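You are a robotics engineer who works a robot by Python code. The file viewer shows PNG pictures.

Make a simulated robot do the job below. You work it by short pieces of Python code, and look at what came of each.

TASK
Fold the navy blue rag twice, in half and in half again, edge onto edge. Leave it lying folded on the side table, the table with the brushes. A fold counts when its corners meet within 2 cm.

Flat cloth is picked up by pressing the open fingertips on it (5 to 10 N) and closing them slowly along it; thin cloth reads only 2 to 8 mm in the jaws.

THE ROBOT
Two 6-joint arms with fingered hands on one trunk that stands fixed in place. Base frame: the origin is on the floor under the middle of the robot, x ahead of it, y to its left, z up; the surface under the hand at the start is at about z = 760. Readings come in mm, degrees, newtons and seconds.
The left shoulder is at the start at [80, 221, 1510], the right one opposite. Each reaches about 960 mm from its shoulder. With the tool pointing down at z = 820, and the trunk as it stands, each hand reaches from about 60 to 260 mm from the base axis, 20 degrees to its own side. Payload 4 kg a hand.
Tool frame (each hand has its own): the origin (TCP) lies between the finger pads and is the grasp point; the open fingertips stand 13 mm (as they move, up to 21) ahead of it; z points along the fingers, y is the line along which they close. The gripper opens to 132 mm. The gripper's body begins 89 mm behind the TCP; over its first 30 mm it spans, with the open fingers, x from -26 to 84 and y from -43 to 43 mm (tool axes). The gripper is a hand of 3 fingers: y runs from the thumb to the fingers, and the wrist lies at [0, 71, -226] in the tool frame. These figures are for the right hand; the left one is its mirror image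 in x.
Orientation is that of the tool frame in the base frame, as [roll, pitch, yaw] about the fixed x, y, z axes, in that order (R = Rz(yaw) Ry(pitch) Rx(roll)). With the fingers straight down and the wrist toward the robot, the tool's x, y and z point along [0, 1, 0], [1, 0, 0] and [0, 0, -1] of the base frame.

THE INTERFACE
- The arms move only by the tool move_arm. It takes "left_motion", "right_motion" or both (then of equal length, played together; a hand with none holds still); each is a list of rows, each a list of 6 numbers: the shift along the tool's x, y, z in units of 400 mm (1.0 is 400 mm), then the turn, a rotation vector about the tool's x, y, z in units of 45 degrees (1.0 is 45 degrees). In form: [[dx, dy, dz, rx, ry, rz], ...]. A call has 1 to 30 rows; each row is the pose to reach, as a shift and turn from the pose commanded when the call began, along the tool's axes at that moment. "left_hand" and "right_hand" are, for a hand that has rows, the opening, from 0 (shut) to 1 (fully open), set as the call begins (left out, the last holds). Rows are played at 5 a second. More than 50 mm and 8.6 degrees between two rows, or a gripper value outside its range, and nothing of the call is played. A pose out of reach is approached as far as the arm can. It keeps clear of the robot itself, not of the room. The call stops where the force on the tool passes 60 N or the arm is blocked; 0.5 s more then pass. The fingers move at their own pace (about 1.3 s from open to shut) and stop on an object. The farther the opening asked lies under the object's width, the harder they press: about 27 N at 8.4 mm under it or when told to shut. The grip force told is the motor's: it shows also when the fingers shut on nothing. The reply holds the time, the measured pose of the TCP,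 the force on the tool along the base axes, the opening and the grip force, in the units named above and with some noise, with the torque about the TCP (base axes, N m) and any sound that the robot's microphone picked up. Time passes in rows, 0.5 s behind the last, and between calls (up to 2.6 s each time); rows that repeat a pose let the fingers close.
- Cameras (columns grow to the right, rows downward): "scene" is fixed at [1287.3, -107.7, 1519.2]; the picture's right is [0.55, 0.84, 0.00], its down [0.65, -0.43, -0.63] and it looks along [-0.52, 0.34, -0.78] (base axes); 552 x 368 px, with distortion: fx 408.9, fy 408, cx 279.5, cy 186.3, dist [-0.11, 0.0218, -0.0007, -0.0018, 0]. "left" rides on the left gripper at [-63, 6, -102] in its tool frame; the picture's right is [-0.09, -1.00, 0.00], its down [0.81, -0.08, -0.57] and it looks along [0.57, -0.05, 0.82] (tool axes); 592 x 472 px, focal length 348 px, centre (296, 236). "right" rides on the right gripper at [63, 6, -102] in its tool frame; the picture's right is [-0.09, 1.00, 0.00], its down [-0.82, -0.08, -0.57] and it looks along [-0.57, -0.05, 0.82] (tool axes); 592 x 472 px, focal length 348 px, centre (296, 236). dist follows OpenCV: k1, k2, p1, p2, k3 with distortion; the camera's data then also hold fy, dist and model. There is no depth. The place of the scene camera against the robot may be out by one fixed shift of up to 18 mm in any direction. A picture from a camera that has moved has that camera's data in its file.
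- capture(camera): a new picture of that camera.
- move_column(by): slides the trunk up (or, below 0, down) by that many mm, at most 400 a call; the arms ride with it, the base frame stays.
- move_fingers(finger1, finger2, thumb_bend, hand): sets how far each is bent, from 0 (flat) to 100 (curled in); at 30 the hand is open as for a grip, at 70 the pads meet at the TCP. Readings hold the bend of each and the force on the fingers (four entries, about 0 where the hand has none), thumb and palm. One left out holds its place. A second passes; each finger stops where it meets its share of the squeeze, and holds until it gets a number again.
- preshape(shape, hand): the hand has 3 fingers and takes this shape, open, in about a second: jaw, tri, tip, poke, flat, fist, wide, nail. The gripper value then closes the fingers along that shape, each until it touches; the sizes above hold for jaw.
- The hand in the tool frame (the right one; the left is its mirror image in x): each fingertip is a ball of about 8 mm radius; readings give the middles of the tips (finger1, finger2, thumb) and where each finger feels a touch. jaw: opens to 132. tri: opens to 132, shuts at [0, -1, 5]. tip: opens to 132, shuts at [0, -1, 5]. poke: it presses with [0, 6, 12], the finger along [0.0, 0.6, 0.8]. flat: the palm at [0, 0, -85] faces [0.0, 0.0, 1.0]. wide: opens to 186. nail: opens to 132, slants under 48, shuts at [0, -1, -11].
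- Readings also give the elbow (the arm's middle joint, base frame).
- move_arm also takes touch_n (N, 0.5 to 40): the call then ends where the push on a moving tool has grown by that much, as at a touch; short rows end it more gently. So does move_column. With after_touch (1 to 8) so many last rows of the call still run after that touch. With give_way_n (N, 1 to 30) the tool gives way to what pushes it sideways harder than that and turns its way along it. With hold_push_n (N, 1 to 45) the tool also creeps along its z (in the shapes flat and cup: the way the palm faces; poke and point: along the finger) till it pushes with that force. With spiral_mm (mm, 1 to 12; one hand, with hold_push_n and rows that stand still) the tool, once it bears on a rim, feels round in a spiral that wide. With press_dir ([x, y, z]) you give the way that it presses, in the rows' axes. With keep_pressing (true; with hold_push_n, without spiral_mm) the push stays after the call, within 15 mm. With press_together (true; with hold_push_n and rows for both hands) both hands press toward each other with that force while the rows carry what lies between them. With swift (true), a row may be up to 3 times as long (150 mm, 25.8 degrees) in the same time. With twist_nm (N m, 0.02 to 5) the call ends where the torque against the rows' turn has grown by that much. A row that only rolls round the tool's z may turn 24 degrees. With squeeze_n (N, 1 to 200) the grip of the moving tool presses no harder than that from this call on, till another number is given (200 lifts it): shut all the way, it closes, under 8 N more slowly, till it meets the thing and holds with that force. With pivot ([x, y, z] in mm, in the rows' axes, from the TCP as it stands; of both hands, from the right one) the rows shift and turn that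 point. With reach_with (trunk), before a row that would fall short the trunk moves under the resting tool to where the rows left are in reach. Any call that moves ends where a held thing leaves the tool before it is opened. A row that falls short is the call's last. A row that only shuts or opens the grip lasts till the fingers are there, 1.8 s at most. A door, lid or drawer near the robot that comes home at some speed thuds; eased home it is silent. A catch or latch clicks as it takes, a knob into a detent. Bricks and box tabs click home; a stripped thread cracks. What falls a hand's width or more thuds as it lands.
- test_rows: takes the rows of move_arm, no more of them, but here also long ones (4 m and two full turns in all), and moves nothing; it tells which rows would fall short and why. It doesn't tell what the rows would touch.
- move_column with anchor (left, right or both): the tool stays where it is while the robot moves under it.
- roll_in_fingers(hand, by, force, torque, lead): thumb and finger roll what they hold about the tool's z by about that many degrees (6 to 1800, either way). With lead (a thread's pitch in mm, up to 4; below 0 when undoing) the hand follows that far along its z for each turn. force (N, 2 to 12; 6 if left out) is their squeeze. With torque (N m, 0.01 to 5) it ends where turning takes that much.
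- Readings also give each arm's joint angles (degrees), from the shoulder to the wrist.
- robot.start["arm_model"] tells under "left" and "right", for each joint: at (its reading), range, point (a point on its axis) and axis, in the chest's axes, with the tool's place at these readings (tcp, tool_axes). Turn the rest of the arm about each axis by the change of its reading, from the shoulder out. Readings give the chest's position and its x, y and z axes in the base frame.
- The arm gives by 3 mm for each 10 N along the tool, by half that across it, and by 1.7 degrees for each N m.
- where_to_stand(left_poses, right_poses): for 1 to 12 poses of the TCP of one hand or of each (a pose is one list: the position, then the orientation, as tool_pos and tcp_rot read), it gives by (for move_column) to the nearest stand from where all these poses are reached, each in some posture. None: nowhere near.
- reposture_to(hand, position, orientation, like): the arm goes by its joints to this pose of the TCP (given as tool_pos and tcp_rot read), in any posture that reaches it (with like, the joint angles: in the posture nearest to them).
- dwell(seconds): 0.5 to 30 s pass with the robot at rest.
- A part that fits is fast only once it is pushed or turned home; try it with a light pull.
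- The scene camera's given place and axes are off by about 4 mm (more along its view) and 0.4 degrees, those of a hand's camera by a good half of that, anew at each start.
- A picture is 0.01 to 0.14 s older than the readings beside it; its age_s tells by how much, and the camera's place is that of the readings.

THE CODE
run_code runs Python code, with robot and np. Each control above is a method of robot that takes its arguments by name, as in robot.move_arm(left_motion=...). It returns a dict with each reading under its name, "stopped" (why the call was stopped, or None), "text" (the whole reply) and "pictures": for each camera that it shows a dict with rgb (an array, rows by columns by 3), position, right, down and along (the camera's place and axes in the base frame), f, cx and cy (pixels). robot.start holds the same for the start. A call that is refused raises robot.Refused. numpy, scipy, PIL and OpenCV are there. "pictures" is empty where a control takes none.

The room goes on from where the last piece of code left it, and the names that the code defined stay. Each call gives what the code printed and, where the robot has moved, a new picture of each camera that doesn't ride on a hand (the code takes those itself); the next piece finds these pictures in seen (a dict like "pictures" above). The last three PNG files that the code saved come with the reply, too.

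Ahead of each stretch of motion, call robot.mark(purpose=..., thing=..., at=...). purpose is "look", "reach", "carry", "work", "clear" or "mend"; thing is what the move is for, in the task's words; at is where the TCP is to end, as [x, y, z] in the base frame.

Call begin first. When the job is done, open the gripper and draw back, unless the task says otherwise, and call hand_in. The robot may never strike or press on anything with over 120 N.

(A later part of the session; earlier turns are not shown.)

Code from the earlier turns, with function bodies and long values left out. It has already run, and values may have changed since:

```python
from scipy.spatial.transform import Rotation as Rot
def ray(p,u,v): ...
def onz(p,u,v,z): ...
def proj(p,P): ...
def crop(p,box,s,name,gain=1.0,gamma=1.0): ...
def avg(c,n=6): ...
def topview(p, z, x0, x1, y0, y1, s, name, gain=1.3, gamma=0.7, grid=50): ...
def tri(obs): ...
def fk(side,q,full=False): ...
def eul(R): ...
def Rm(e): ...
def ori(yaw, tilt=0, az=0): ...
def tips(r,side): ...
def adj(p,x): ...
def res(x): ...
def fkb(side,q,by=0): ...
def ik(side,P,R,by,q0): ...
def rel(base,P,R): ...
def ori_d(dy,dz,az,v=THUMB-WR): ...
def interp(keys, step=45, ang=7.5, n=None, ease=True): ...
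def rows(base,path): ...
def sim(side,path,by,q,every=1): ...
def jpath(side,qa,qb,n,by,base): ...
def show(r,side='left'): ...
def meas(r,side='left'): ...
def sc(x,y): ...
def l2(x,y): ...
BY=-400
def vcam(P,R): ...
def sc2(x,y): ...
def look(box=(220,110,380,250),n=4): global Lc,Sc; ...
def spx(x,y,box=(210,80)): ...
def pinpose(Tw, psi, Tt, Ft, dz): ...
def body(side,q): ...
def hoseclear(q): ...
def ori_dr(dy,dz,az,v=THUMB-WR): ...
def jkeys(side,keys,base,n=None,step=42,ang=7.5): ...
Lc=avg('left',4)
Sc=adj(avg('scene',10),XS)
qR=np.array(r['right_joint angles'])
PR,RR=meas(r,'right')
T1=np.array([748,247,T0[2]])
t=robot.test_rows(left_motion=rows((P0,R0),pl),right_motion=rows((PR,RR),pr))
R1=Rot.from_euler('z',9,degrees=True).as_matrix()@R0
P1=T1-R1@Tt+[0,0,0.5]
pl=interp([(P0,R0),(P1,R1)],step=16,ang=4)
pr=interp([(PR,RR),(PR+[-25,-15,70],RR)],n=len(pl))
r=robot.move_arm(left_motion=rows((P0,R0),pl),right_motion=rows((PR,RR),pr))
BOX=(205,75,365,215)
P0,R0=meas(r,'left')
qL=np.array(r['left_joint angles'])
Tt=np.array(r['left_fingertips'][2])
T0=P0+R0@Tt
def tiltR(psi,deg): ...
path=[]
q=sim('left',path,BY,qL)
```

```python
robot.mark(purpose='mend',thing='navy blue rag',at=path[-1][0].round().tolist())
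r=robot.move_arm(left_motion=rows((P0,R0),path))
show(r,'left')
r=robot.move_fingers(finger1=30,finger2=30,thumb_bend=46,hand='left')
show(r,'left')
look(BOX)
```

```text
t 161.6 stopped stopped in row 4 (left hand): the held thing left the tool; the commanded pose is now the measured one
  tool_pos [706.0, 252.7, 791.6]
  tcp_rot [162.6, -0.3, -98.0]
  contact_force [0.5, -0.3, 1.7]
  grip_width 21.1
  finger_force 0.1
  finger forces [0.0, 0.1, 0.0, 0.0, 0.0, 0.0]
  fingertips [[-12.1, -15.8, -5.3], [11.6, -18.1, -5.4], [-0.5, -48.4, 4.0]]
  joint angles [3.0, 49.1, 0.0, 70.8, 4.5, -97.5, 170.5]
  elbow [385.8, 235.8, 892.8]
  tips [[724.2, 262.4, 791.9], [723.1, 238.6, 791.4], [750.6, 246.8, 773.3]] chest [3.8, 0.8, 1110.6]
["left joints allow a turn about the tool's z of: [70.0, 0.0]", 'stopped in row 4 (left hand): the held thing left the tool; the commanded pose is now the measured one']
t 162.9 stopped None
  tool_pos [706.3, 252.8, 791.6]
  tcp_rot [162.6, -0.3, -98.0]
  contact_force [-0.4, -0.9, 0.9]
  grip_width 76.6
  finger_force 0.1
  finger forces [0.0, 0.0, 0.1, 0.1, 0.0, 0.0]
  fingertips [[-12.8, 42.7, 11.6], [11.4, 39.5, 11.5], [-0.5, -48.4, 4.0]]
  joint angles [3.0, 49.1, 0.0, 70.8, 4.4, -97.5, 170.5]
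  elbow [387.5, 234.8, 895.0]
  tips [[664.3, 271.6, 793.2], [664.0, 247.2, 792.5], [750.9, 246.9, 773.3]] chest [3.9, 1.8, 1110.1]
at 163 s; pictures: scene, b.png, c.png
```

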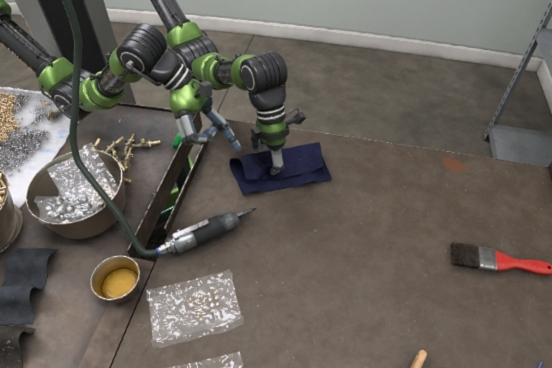

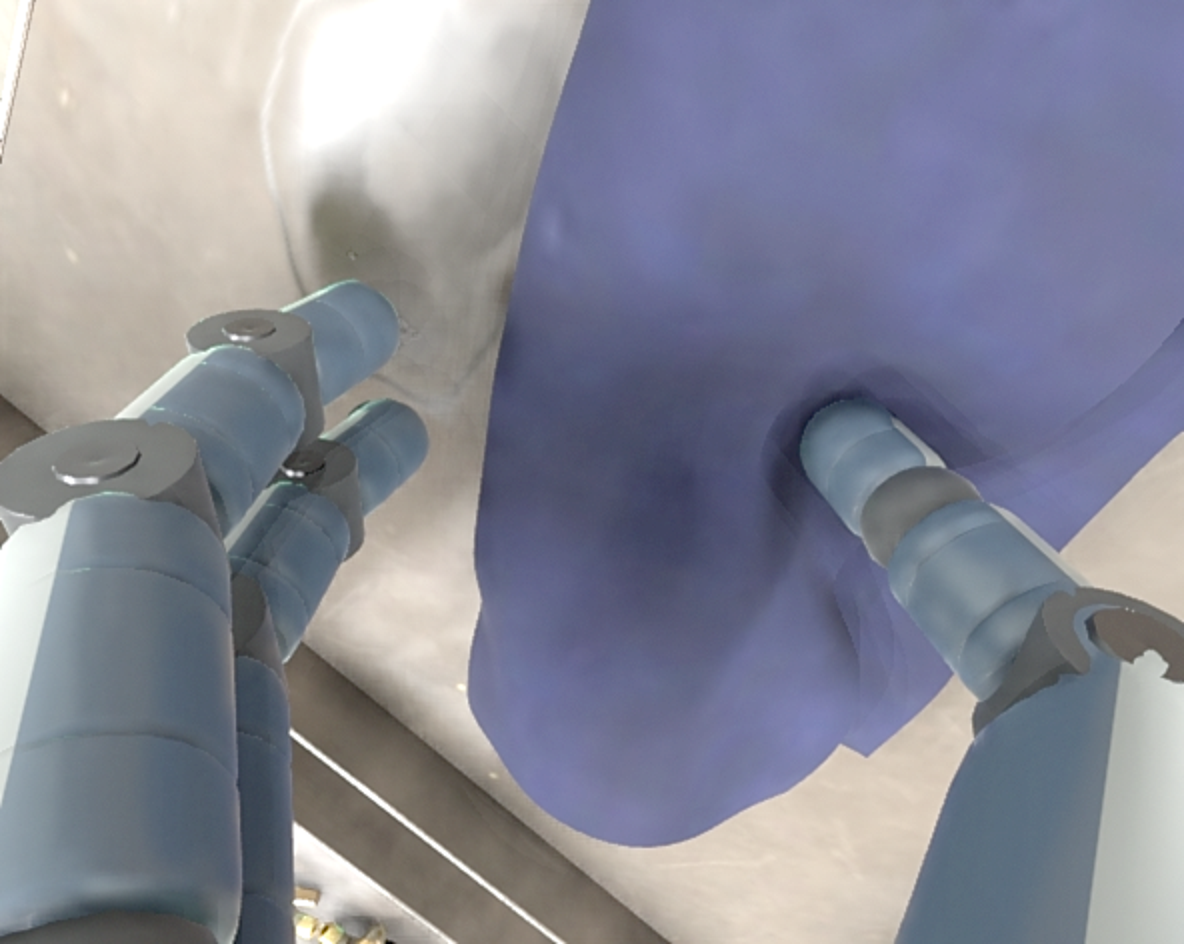

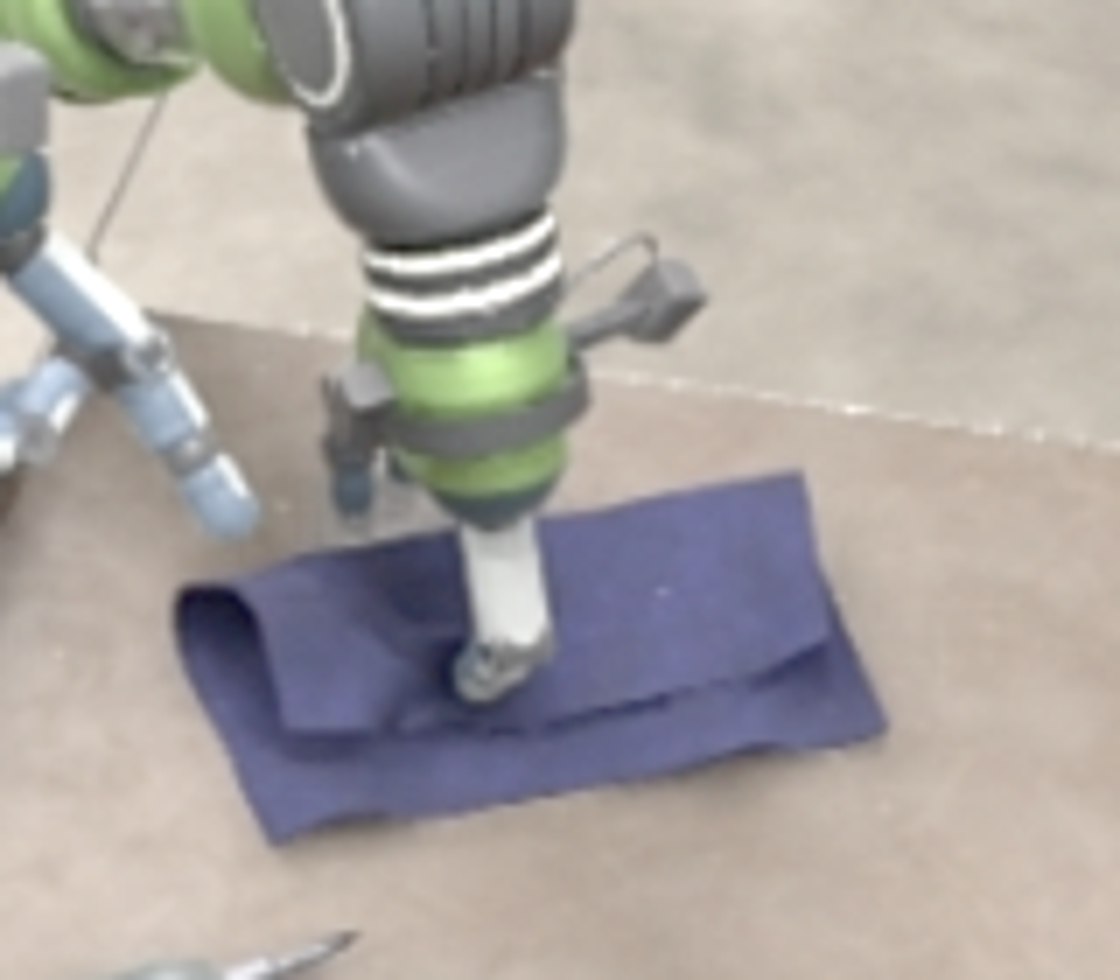

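```python
print(Lc['position'])
for uv in [(470,680),(477,540),(485,440),(503,330),(522,235),(548,130),(585,15)]:
    print('nose',onz(Lc,*l2(*uv),776).round(),onz(Lc,*l2(*uv),785).round())
for uv in [(866,757),(945,685),(1062,548),(1110,503),(1180,437)]:
    print('edge',onz(Lc,*l2(*uv),762).round(),onz(Lc,*l2(*uv),766).round())
for uv in [(1020,468),(1080,430),(1140,370),(1180,322)]:
    print('topedge',onz(Lc,*l2(*uv),766).round(),onz(Lc,*l2(*uv),772).round())
def sp(x,y,z,box=None):
    b=BOX if box is None else box
    return onz(Sc,*spx(x,y,b[:2]),z).round(1)
for px in [(273,845),(400,815),(480,808),(560,792),(640,778),(887,730)]: print('S edge',sp(*px,762),sp(*px,766))
for px in [(560,722),(640,705),(720,688),(828,638)]: print('S top',sp(*px,766),sp(*px,772))
for px in [(560,520),(640,502),(720,483),(800,472)]: print('S loop',sp(*px,785),sp(*px,792))
```

```text
[740.7 312.1 890.2]
nose [663. 159. 776.] [669. 172. 785.]
nose [672. 211. 776.] [678. 219. 785.]
nose [678. 239. 776.] [683. 245. 785.]
nose [685. 264. 776.] [690. 268. 785.]
nose [691. 282. 776.] [695. 284. 785.]
nose [697. 298. 776.] [701. 299. 785.]
nose [704. 313. 776.] [707. 313. 785.]
edge [769. 147. 762.] [768. 152. 766.]
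edge [782. 179. 762.] [780. 183. 766.]
edge [793. 222. 762.] [792. 225. 766.]
edge [798. 234. 762.] [796. 236. 766.]
edge [804. 248. 762.] [802. 250. 766.]
topedge [780. 241. 766.] [778. 245. 772.]
topedge [787. 250. 766.] [785. 253. 772.]
topedge [792. 262. 766.] [790. 264. 772.]
topedge [795. 270. 766.] [792. 272. 772.]
S edge [767.7 155.  762. ] [770.5 153.6 766. ]
S edge [779.8 197.2 762. ] [782.6 195.6 766. ]
S edge [792.  221.4 762. ] [794.6 219.7 766. ]
S edge [800.9 247.8 762. ] [803.5 246.  766. ]
S edge [810.6 274.  762. ] [813.2 272.  766. ]
S edge [839.5 357.9 762. ] [842.  355.4 766. ]
S top [777.8 263.1 766. ] [782.  260.2 772. ]
S top [786.4 290.6 766. ] [790.5 287.5 772. ]
S top [795.1 318.3 766. ] [799.2 315.  772. ]
S top [796.9 364.1 766. ] [800.9 360.4 772. ]
S loop [712.5 306.3 785. ] [718.1 302.5 792. ]
S loop [720.6 335.4 785. ] [726.1 331.2 792. ]
S loop [728.3 365.1 785. ] [733.8 360.7 792. ]
S loop [739.5 392.8 785. ] [744.8 388.1 792. ]
at 163 s; pictures: none, as the robot has not moved
```

```python
P0,R0=meas(r,'left'); qL=np.array(r['left_joint angles'])
Tt=np.array([-0.3,-49,4.0]); T0=P0+R0@Tt
def tp(T,psi,a): R=tiltR(psi,a); return (np.array(T,float)-R@Tt,R)
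keys=[(P0,R0),tp(T0+[3,1,8],171,17.4),tp([785,257,783],164,14),tp([799,261,776],160.5,12.5)]
path=interp(keys,step=14,ang=4,ease=False)
sim('left',path,BY,qL,2)
robot.mark(purpose='mend',thing='navy blue rag',at=path[-1][0].round().tolist())
r=robot.move_arm(left_motion=rows((P0,R0),path))
show(r,'left')
look(BOX)
```

```text
0 [711. 255. 800.] [  3.  51.   0.  68.   5. -97. 169.] err 0.0 elbow [393. 238. 903.] wrist [ 710.  256. 1036.]
2 [734. 267. 799.] [  4.  53.   0.  63.   8. -92. 163.] err 0.0 elbow [401. 245. 916.] wrist [ 723.  270. 1035.]
4 [755. 276. 791.] [  5.  55.   0.  58.  11. -88. 157.] err 0.0 elbow [407. 252. 928.] wrist [ 736.  283. 1026.]
t 164.5 stopped None
  tool_pos [755.7, 275.9, 789.9]
  tcp_rot [167.2, 0.1, -109.5]
  contact_force [0.1, 0.6, 0.8]
  grip_width 107.5
  finger_force 0.1
  finger forces [0.0, 0.1, 0.1, 0.1, 0.0, 0.1]
  fingertips [[-12.4, 74.1, 5.9], [11.9, 73.3, 5.7], [-0.5, -48.4, 4.0]]
  joint angles [5.3, 54.8, 0.0, 59.1, 10.9, -88.7, 157.4]
  elbow [405.9, 250.0, 926.4]
  tips [[690.5, 312.1, 800.6], [683.2, 288.9, 800.6], [799.5, 260.9, 775.3]] chest [4.2, 2.0, 1110.1]
["left joints allow a turn about the tool's z of: [60.0, -10.0]"]
at 165 s; pictures: scene, b.png, c.png
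```

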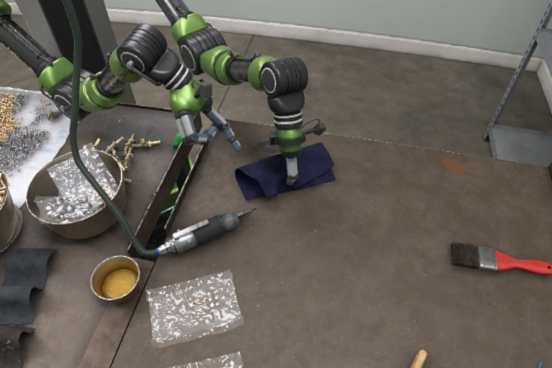

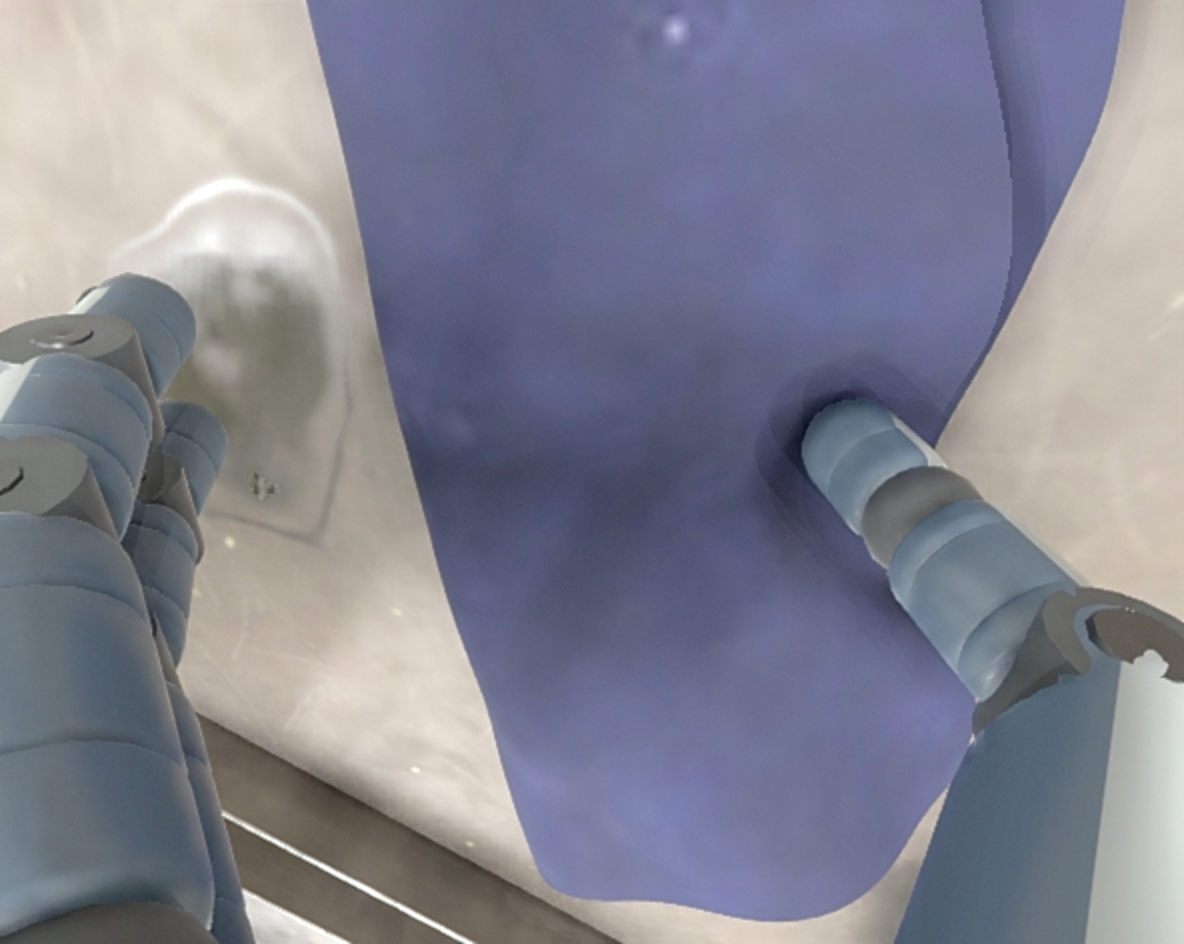

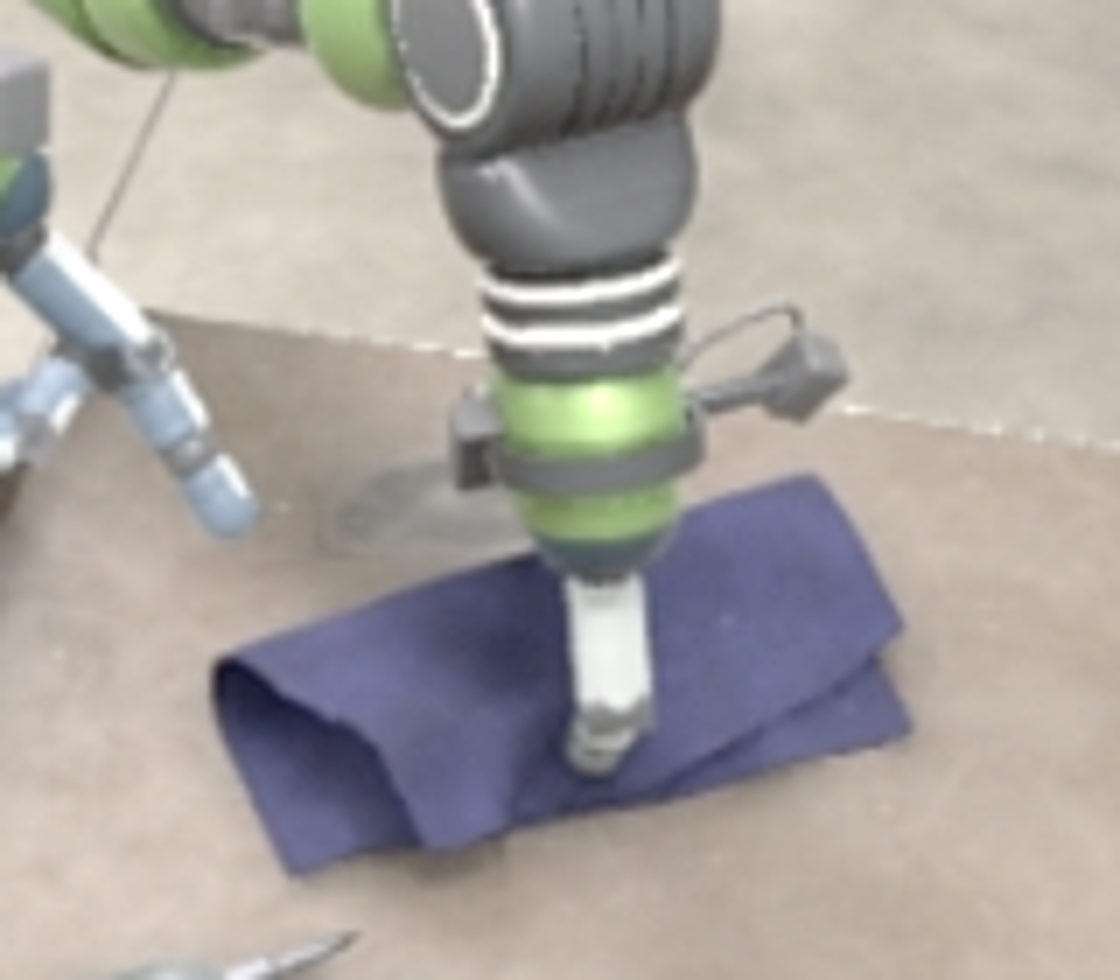

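```python
Rc=avg('right',2); crop(Rc,(0,0,592,472),2,'a.png',1.25,0.62)
topview(Sc,765,620,880,110,430,3.5,'d.png',1.4,0.62)
for nm,px,zs in [('C',(293,875),(762,766)),('B',(912,735),(762,766)),('A',(905,627),(775,790)),('D',(430,850),(775,790)),('loopL',(815,477),(785,792)),('loopR',(222,662),(785,792))]:
    print(nm,[sp(*px,z).tolist() for z in zs])
```

```text
C [[782.2, 154.2, 762.0], [784.9, 152.9, 766.0]]
B [[846.1, 363.7, 762.0], [848.5, 361.3, 766.0]]
A [[813.5, 384.4, 775.0], [823.4, 374.6, 790.0]]
D [[806.6, 192.6, 775.0], [816.6, 186.7, 790.0]]
loopL [[744.5, 395.9, 785.0], [749.8, 391.1, 792.0]]
loopR [[705.9, 172.3, 785.0], [711.6, 169.7, 792.0]]
at 165 s; pictures: a.png, d.png
```

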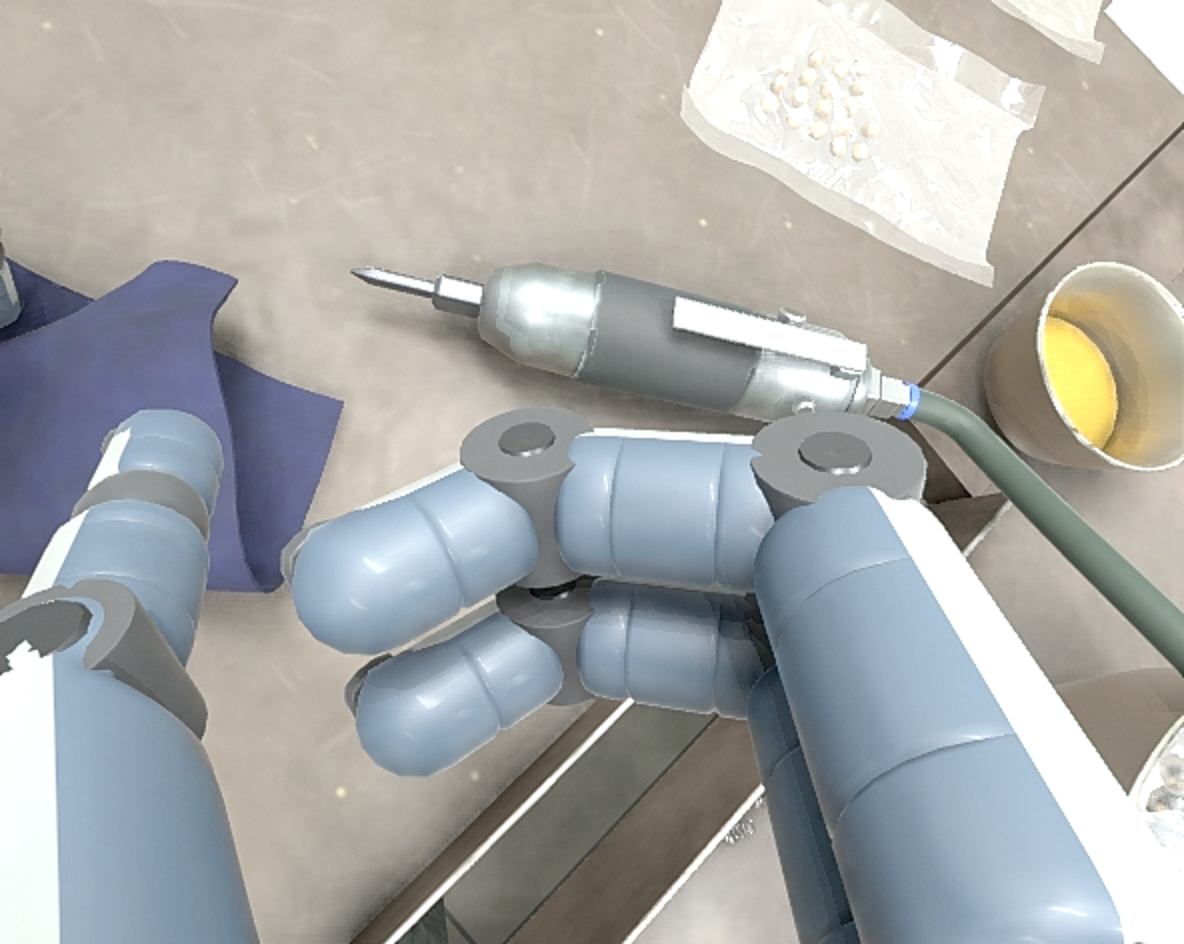

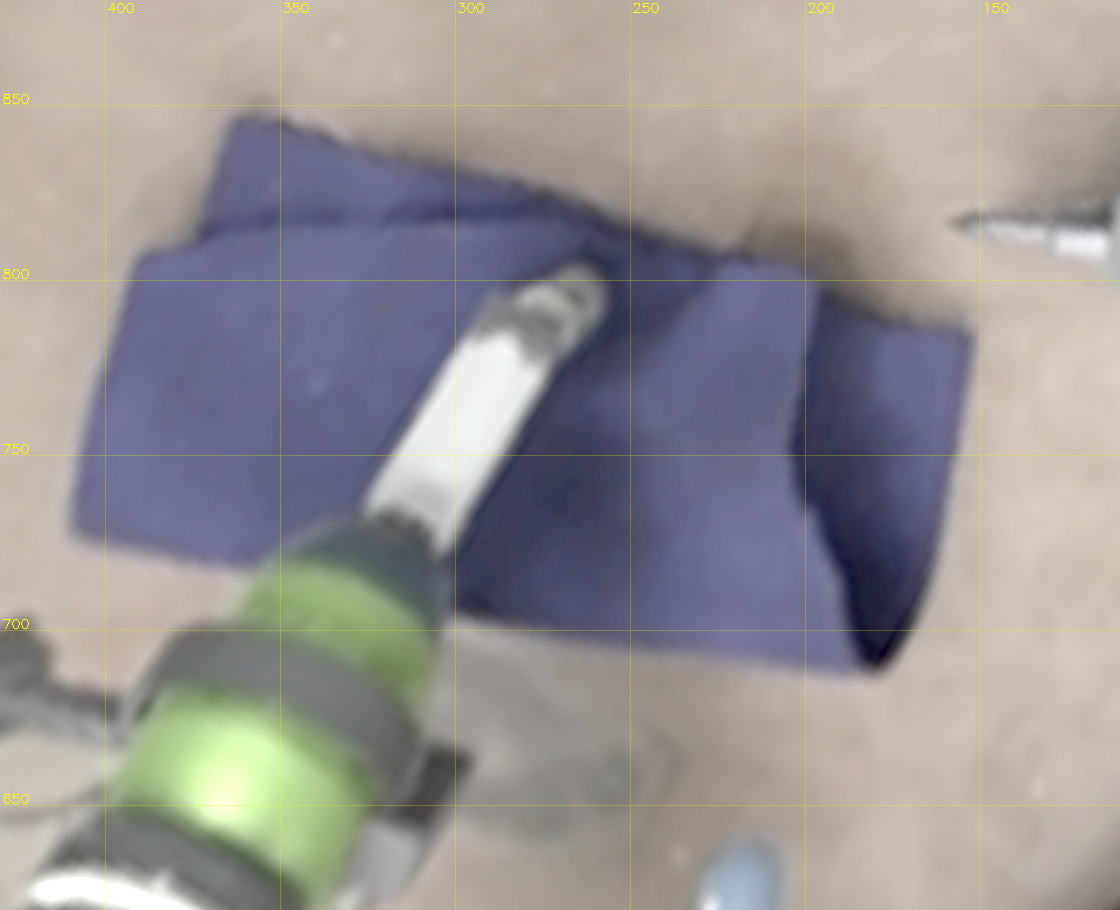

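```python
print('D',tri([(Sc,*spx(430,850,BOX[:2])),(Rc,*l2(237,277))]),'C',tri([(Sc,*spx(293,875,BOX[:2])),(Rc,*l2(343,402))]))
P0,R0=meas(r,'left'); T0=P0+R0@Tt
e=np.array([0.287,0.958,0]); n=np.array([0.958,-0.287,0]); up=np.array([0,0,1.])
keys=[(P0,R0),(P0-4*e+4*up,R0),(P0-14*e+5*up,R0),(P0-25*e+4*up,R0)]
path=interp(keys,step=8,ang=4,ease=False)
robot.mark(purpose='mend',thing='navy blue rag',at=path[-1][0].round().tolist())
r=robot.move_arm(left_motion=rows((P0,R0),path))
show(r,'left')
look(BOX); Rc=avg('right',2)
topview(Sc,765,620,880,110,430,3.5,'d.png',1.4,0.62)
```

```text
D (array([814.7, 188.7, 787.3]), [0.8, 0.8]) C (array([783.3, 153.7, 763.6]), [0.1, 0.1])
t 165.8 stopped None
  tool_pos [745.2, 253.3, 795.5]
  tcp_rot [167.3, 0.1, -109.5]
  contact_force [-0.3, -0.2, 0.0]
  grip_width 107.6
  finger_force 0.1
  finger forces [0.0, 0.0, 0.0, 0.1, 0.0, 0.0]
  fingertips [[-12.4, 74.1, 5.9], [11.9, 73.3, 5.7], [-0.5, -48.4, 4.0]]
  joint angles [3.3, 53.0, 0.0, 63.5, 10.1, -90.9, 159.6]
  elbow [401.0, 236.1, 914.7]
  tips [[680.0, 289.5, 806.1], [672.6, 266.4, 806.0], [789.1, 238.3, 781.0]] chest [4.1, 1.8, 1110.1]
["left joints allow a turn about the tool's z of: [70.0, -10.0]"]
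at 166 s; pictures: scene, b.png, c.png, d.png
```

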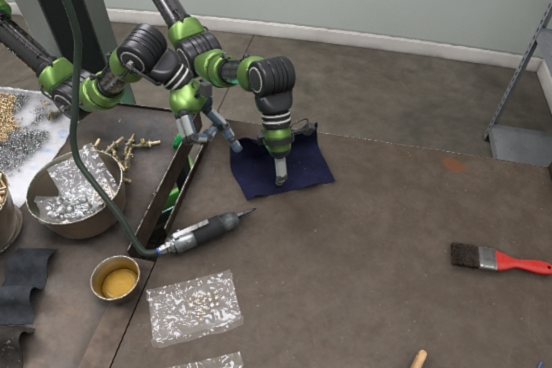

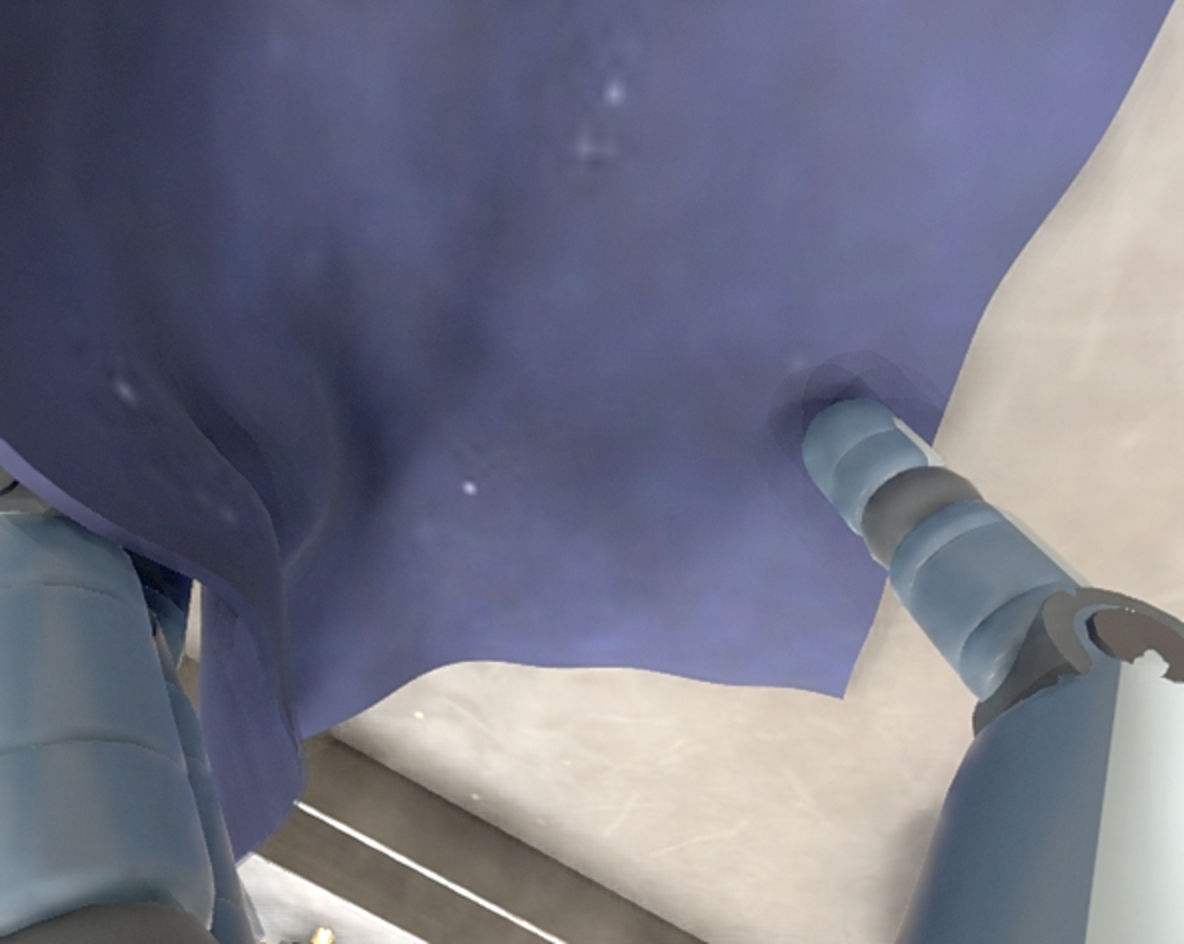

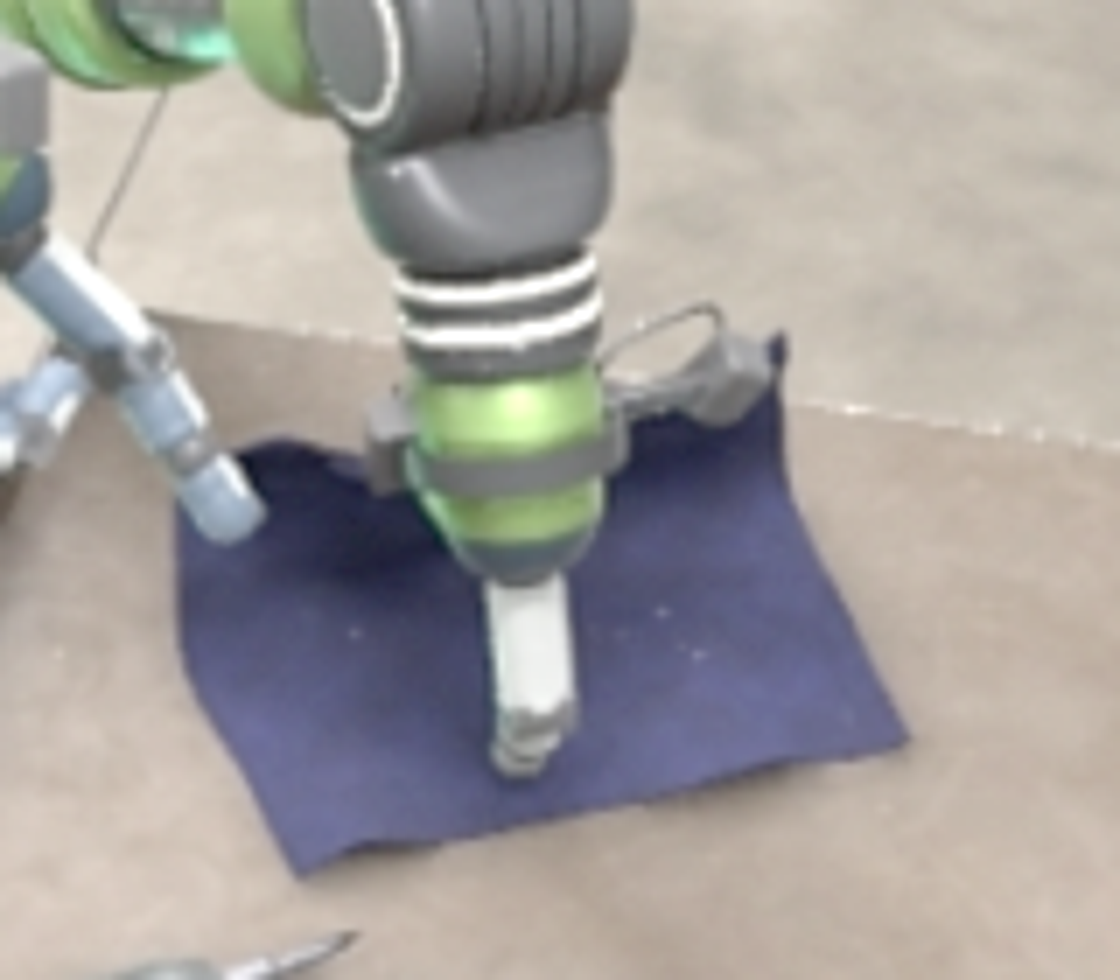

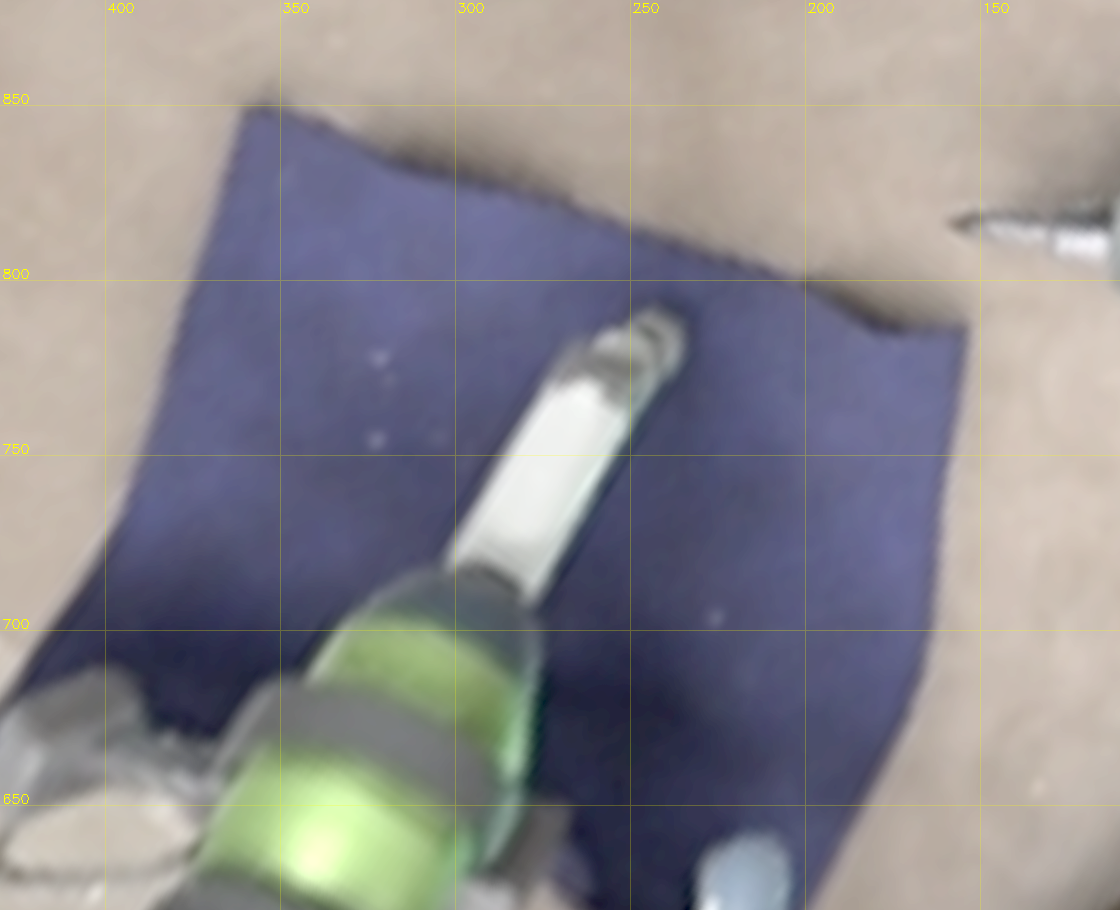

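```python
P0,R0=meas(r,'left'); qL=np.array(r['left_joint angles'])
keys=[(P0,R0),tp([800,241,778],162.5,16.5),tp([803.5,242,773],163,18)]
path=interp(keys,step=8,ang=3,ease=False)
sim('left',path,BY,qL,3)
robot.mark(purpose='work',thing='navy blue rag',at=path[-1][0].round().tolist())
r=robot.move_arm(left_motion=rows((P0,R0),path))
r=robot.move_arm(left_motion=[[0,0,1/400,0,0,0]]*3,hold_push_n=5)
show(r,'left')
look(BOX); Rc=avg('right',2); crop(Rc,(0,0,592,472),2,'a.png',1.25,0.62)
```

```text
0 [751. 254. 796.] [  3.  56.   0.  57.   9. -89. 160.] err 0.0 elbow [411. 239. 932.] wrist [ 740.  257. 1032.]
2 [760. 255. 792.] [  3.  61.   0.  46.   7. -87. 161.] err 0.0 elbow [425. 238. 962.] wrist [ 762.  254. 1028.]
t 169.2 stopped None
  tool_pos [760.6, 254.3, 790.0]
  tcp_rot [162.6, 0.1, -107.0]
  contact_force [0.6, -0.2, 5.1]
  grip_width 107.4
  finger_force 0.1
  finger forces [0.0, 0.0, 0.1, 0.0, 0.0, 0.1]
  fingertips [[-12.4, 74.1, 5.9], [11.9, 73.3, 5.7], [-0.5, -48.4, 4.0]]
  joint angles [2.8, 59.6, 0.0, 49.5, 7.4, -87.5, 161.3]
  elbow [421.1, 235.9, 954.1]
  tips [[694.9, 287.3, 806.6], [688.6, 263.8, 806.5], [803.8, 241.7, 771.7]] chest [3.7, 1.7, 1110.2]
["left joints allow a turn about the tool's z of: [40.0, -10.0]"]
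at 169 s; pictures: scene, b.png, c.png, a.png
```

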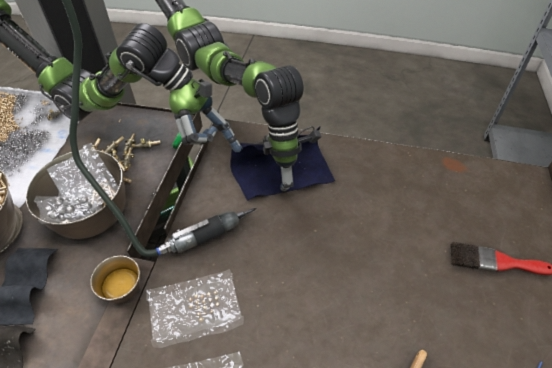

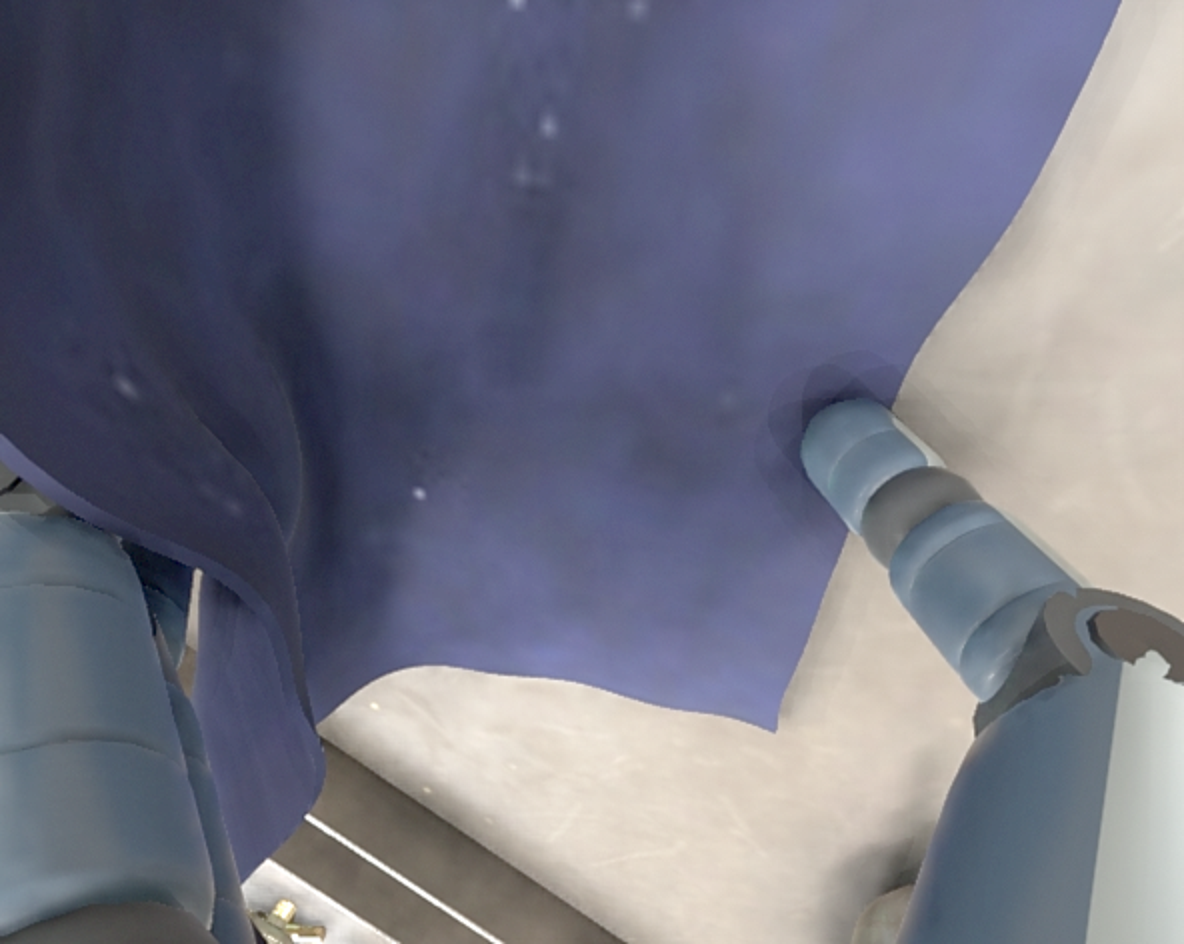

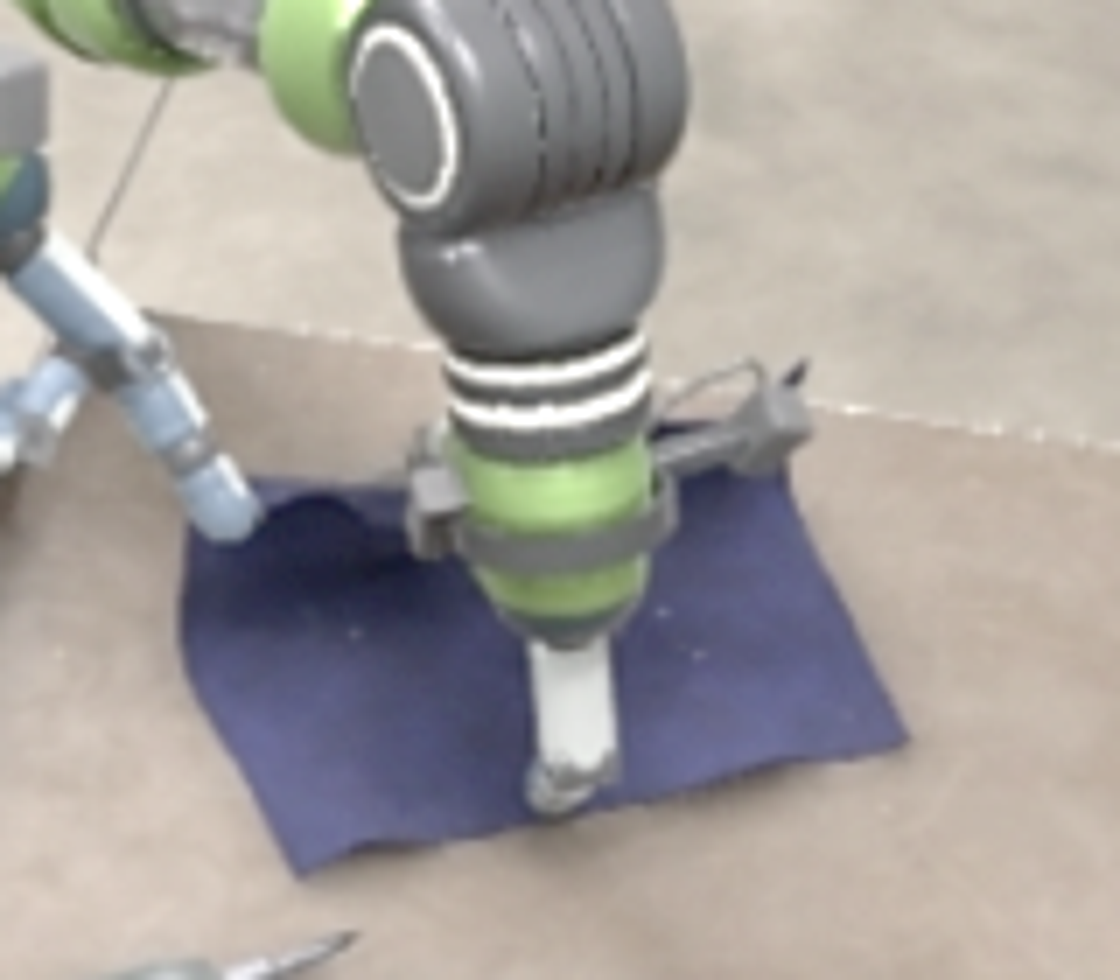

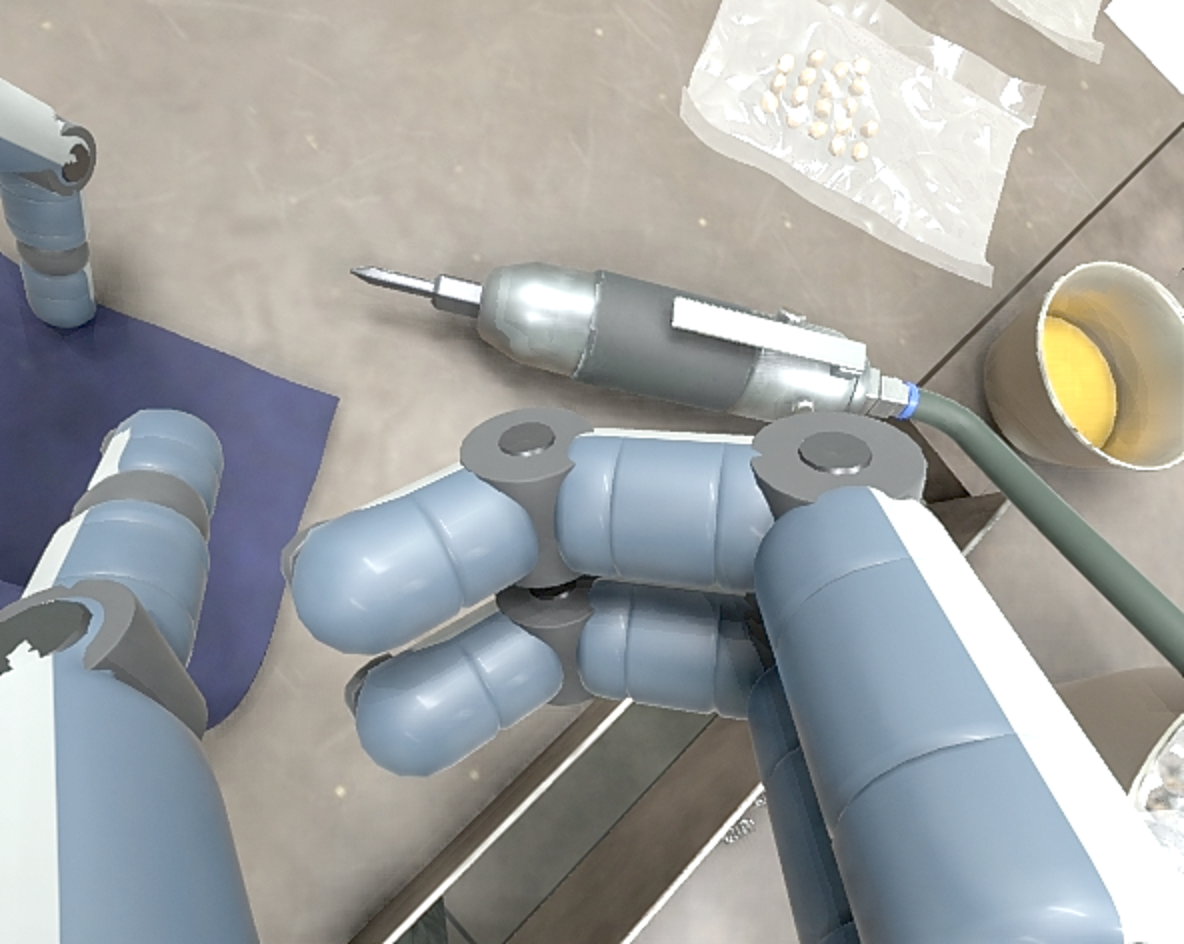

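```python
robot.mark(purpose='work',thing='navy blue rag',at=[761,254,790])
r=robot.move_fingers(finger1=61,finger2=61,thumb_bend=46,hand='left')
show(r,'left'); print(r['left_bend'])
look(BOX); Rc=avg('right',2); crop(Rc,(0,0,592,472),2,'a.png',1.25,0.62)
```

```text
t 170.6 stopped None
  tool_pos [760.8, 254.2, 789.9]
  tcp_rot [162.6, 0.2, -107.0]
  contact_force [1.4, -0.3, 5.0]
  grip_width 59.9
  finger_force 0.0
  finger forces [0.0, 0.0, 0.0, 0.0, 0.1, 0.0]
  fingertips [[-11.4, 25.0, 7.7], [11.1, 25.9, 6.7], [-0.5, -48.4, 4.0]]
  joint angles [2.7, 59.6, 0.0, 49.5, 7.3, -87.5, 161.3]
  elbow [421.1, 235.9, 954.1]
  tips [[739.1, 272.7, 790.1], [732.0, 251.4, 791.2], [804.0, 241.6, 771.6]] chest [3.6, 1.7, 1110.1]
[59.0, 58.0, 47.0]
at 171 s; pictures: scene, b.png, c.png, a.png
```

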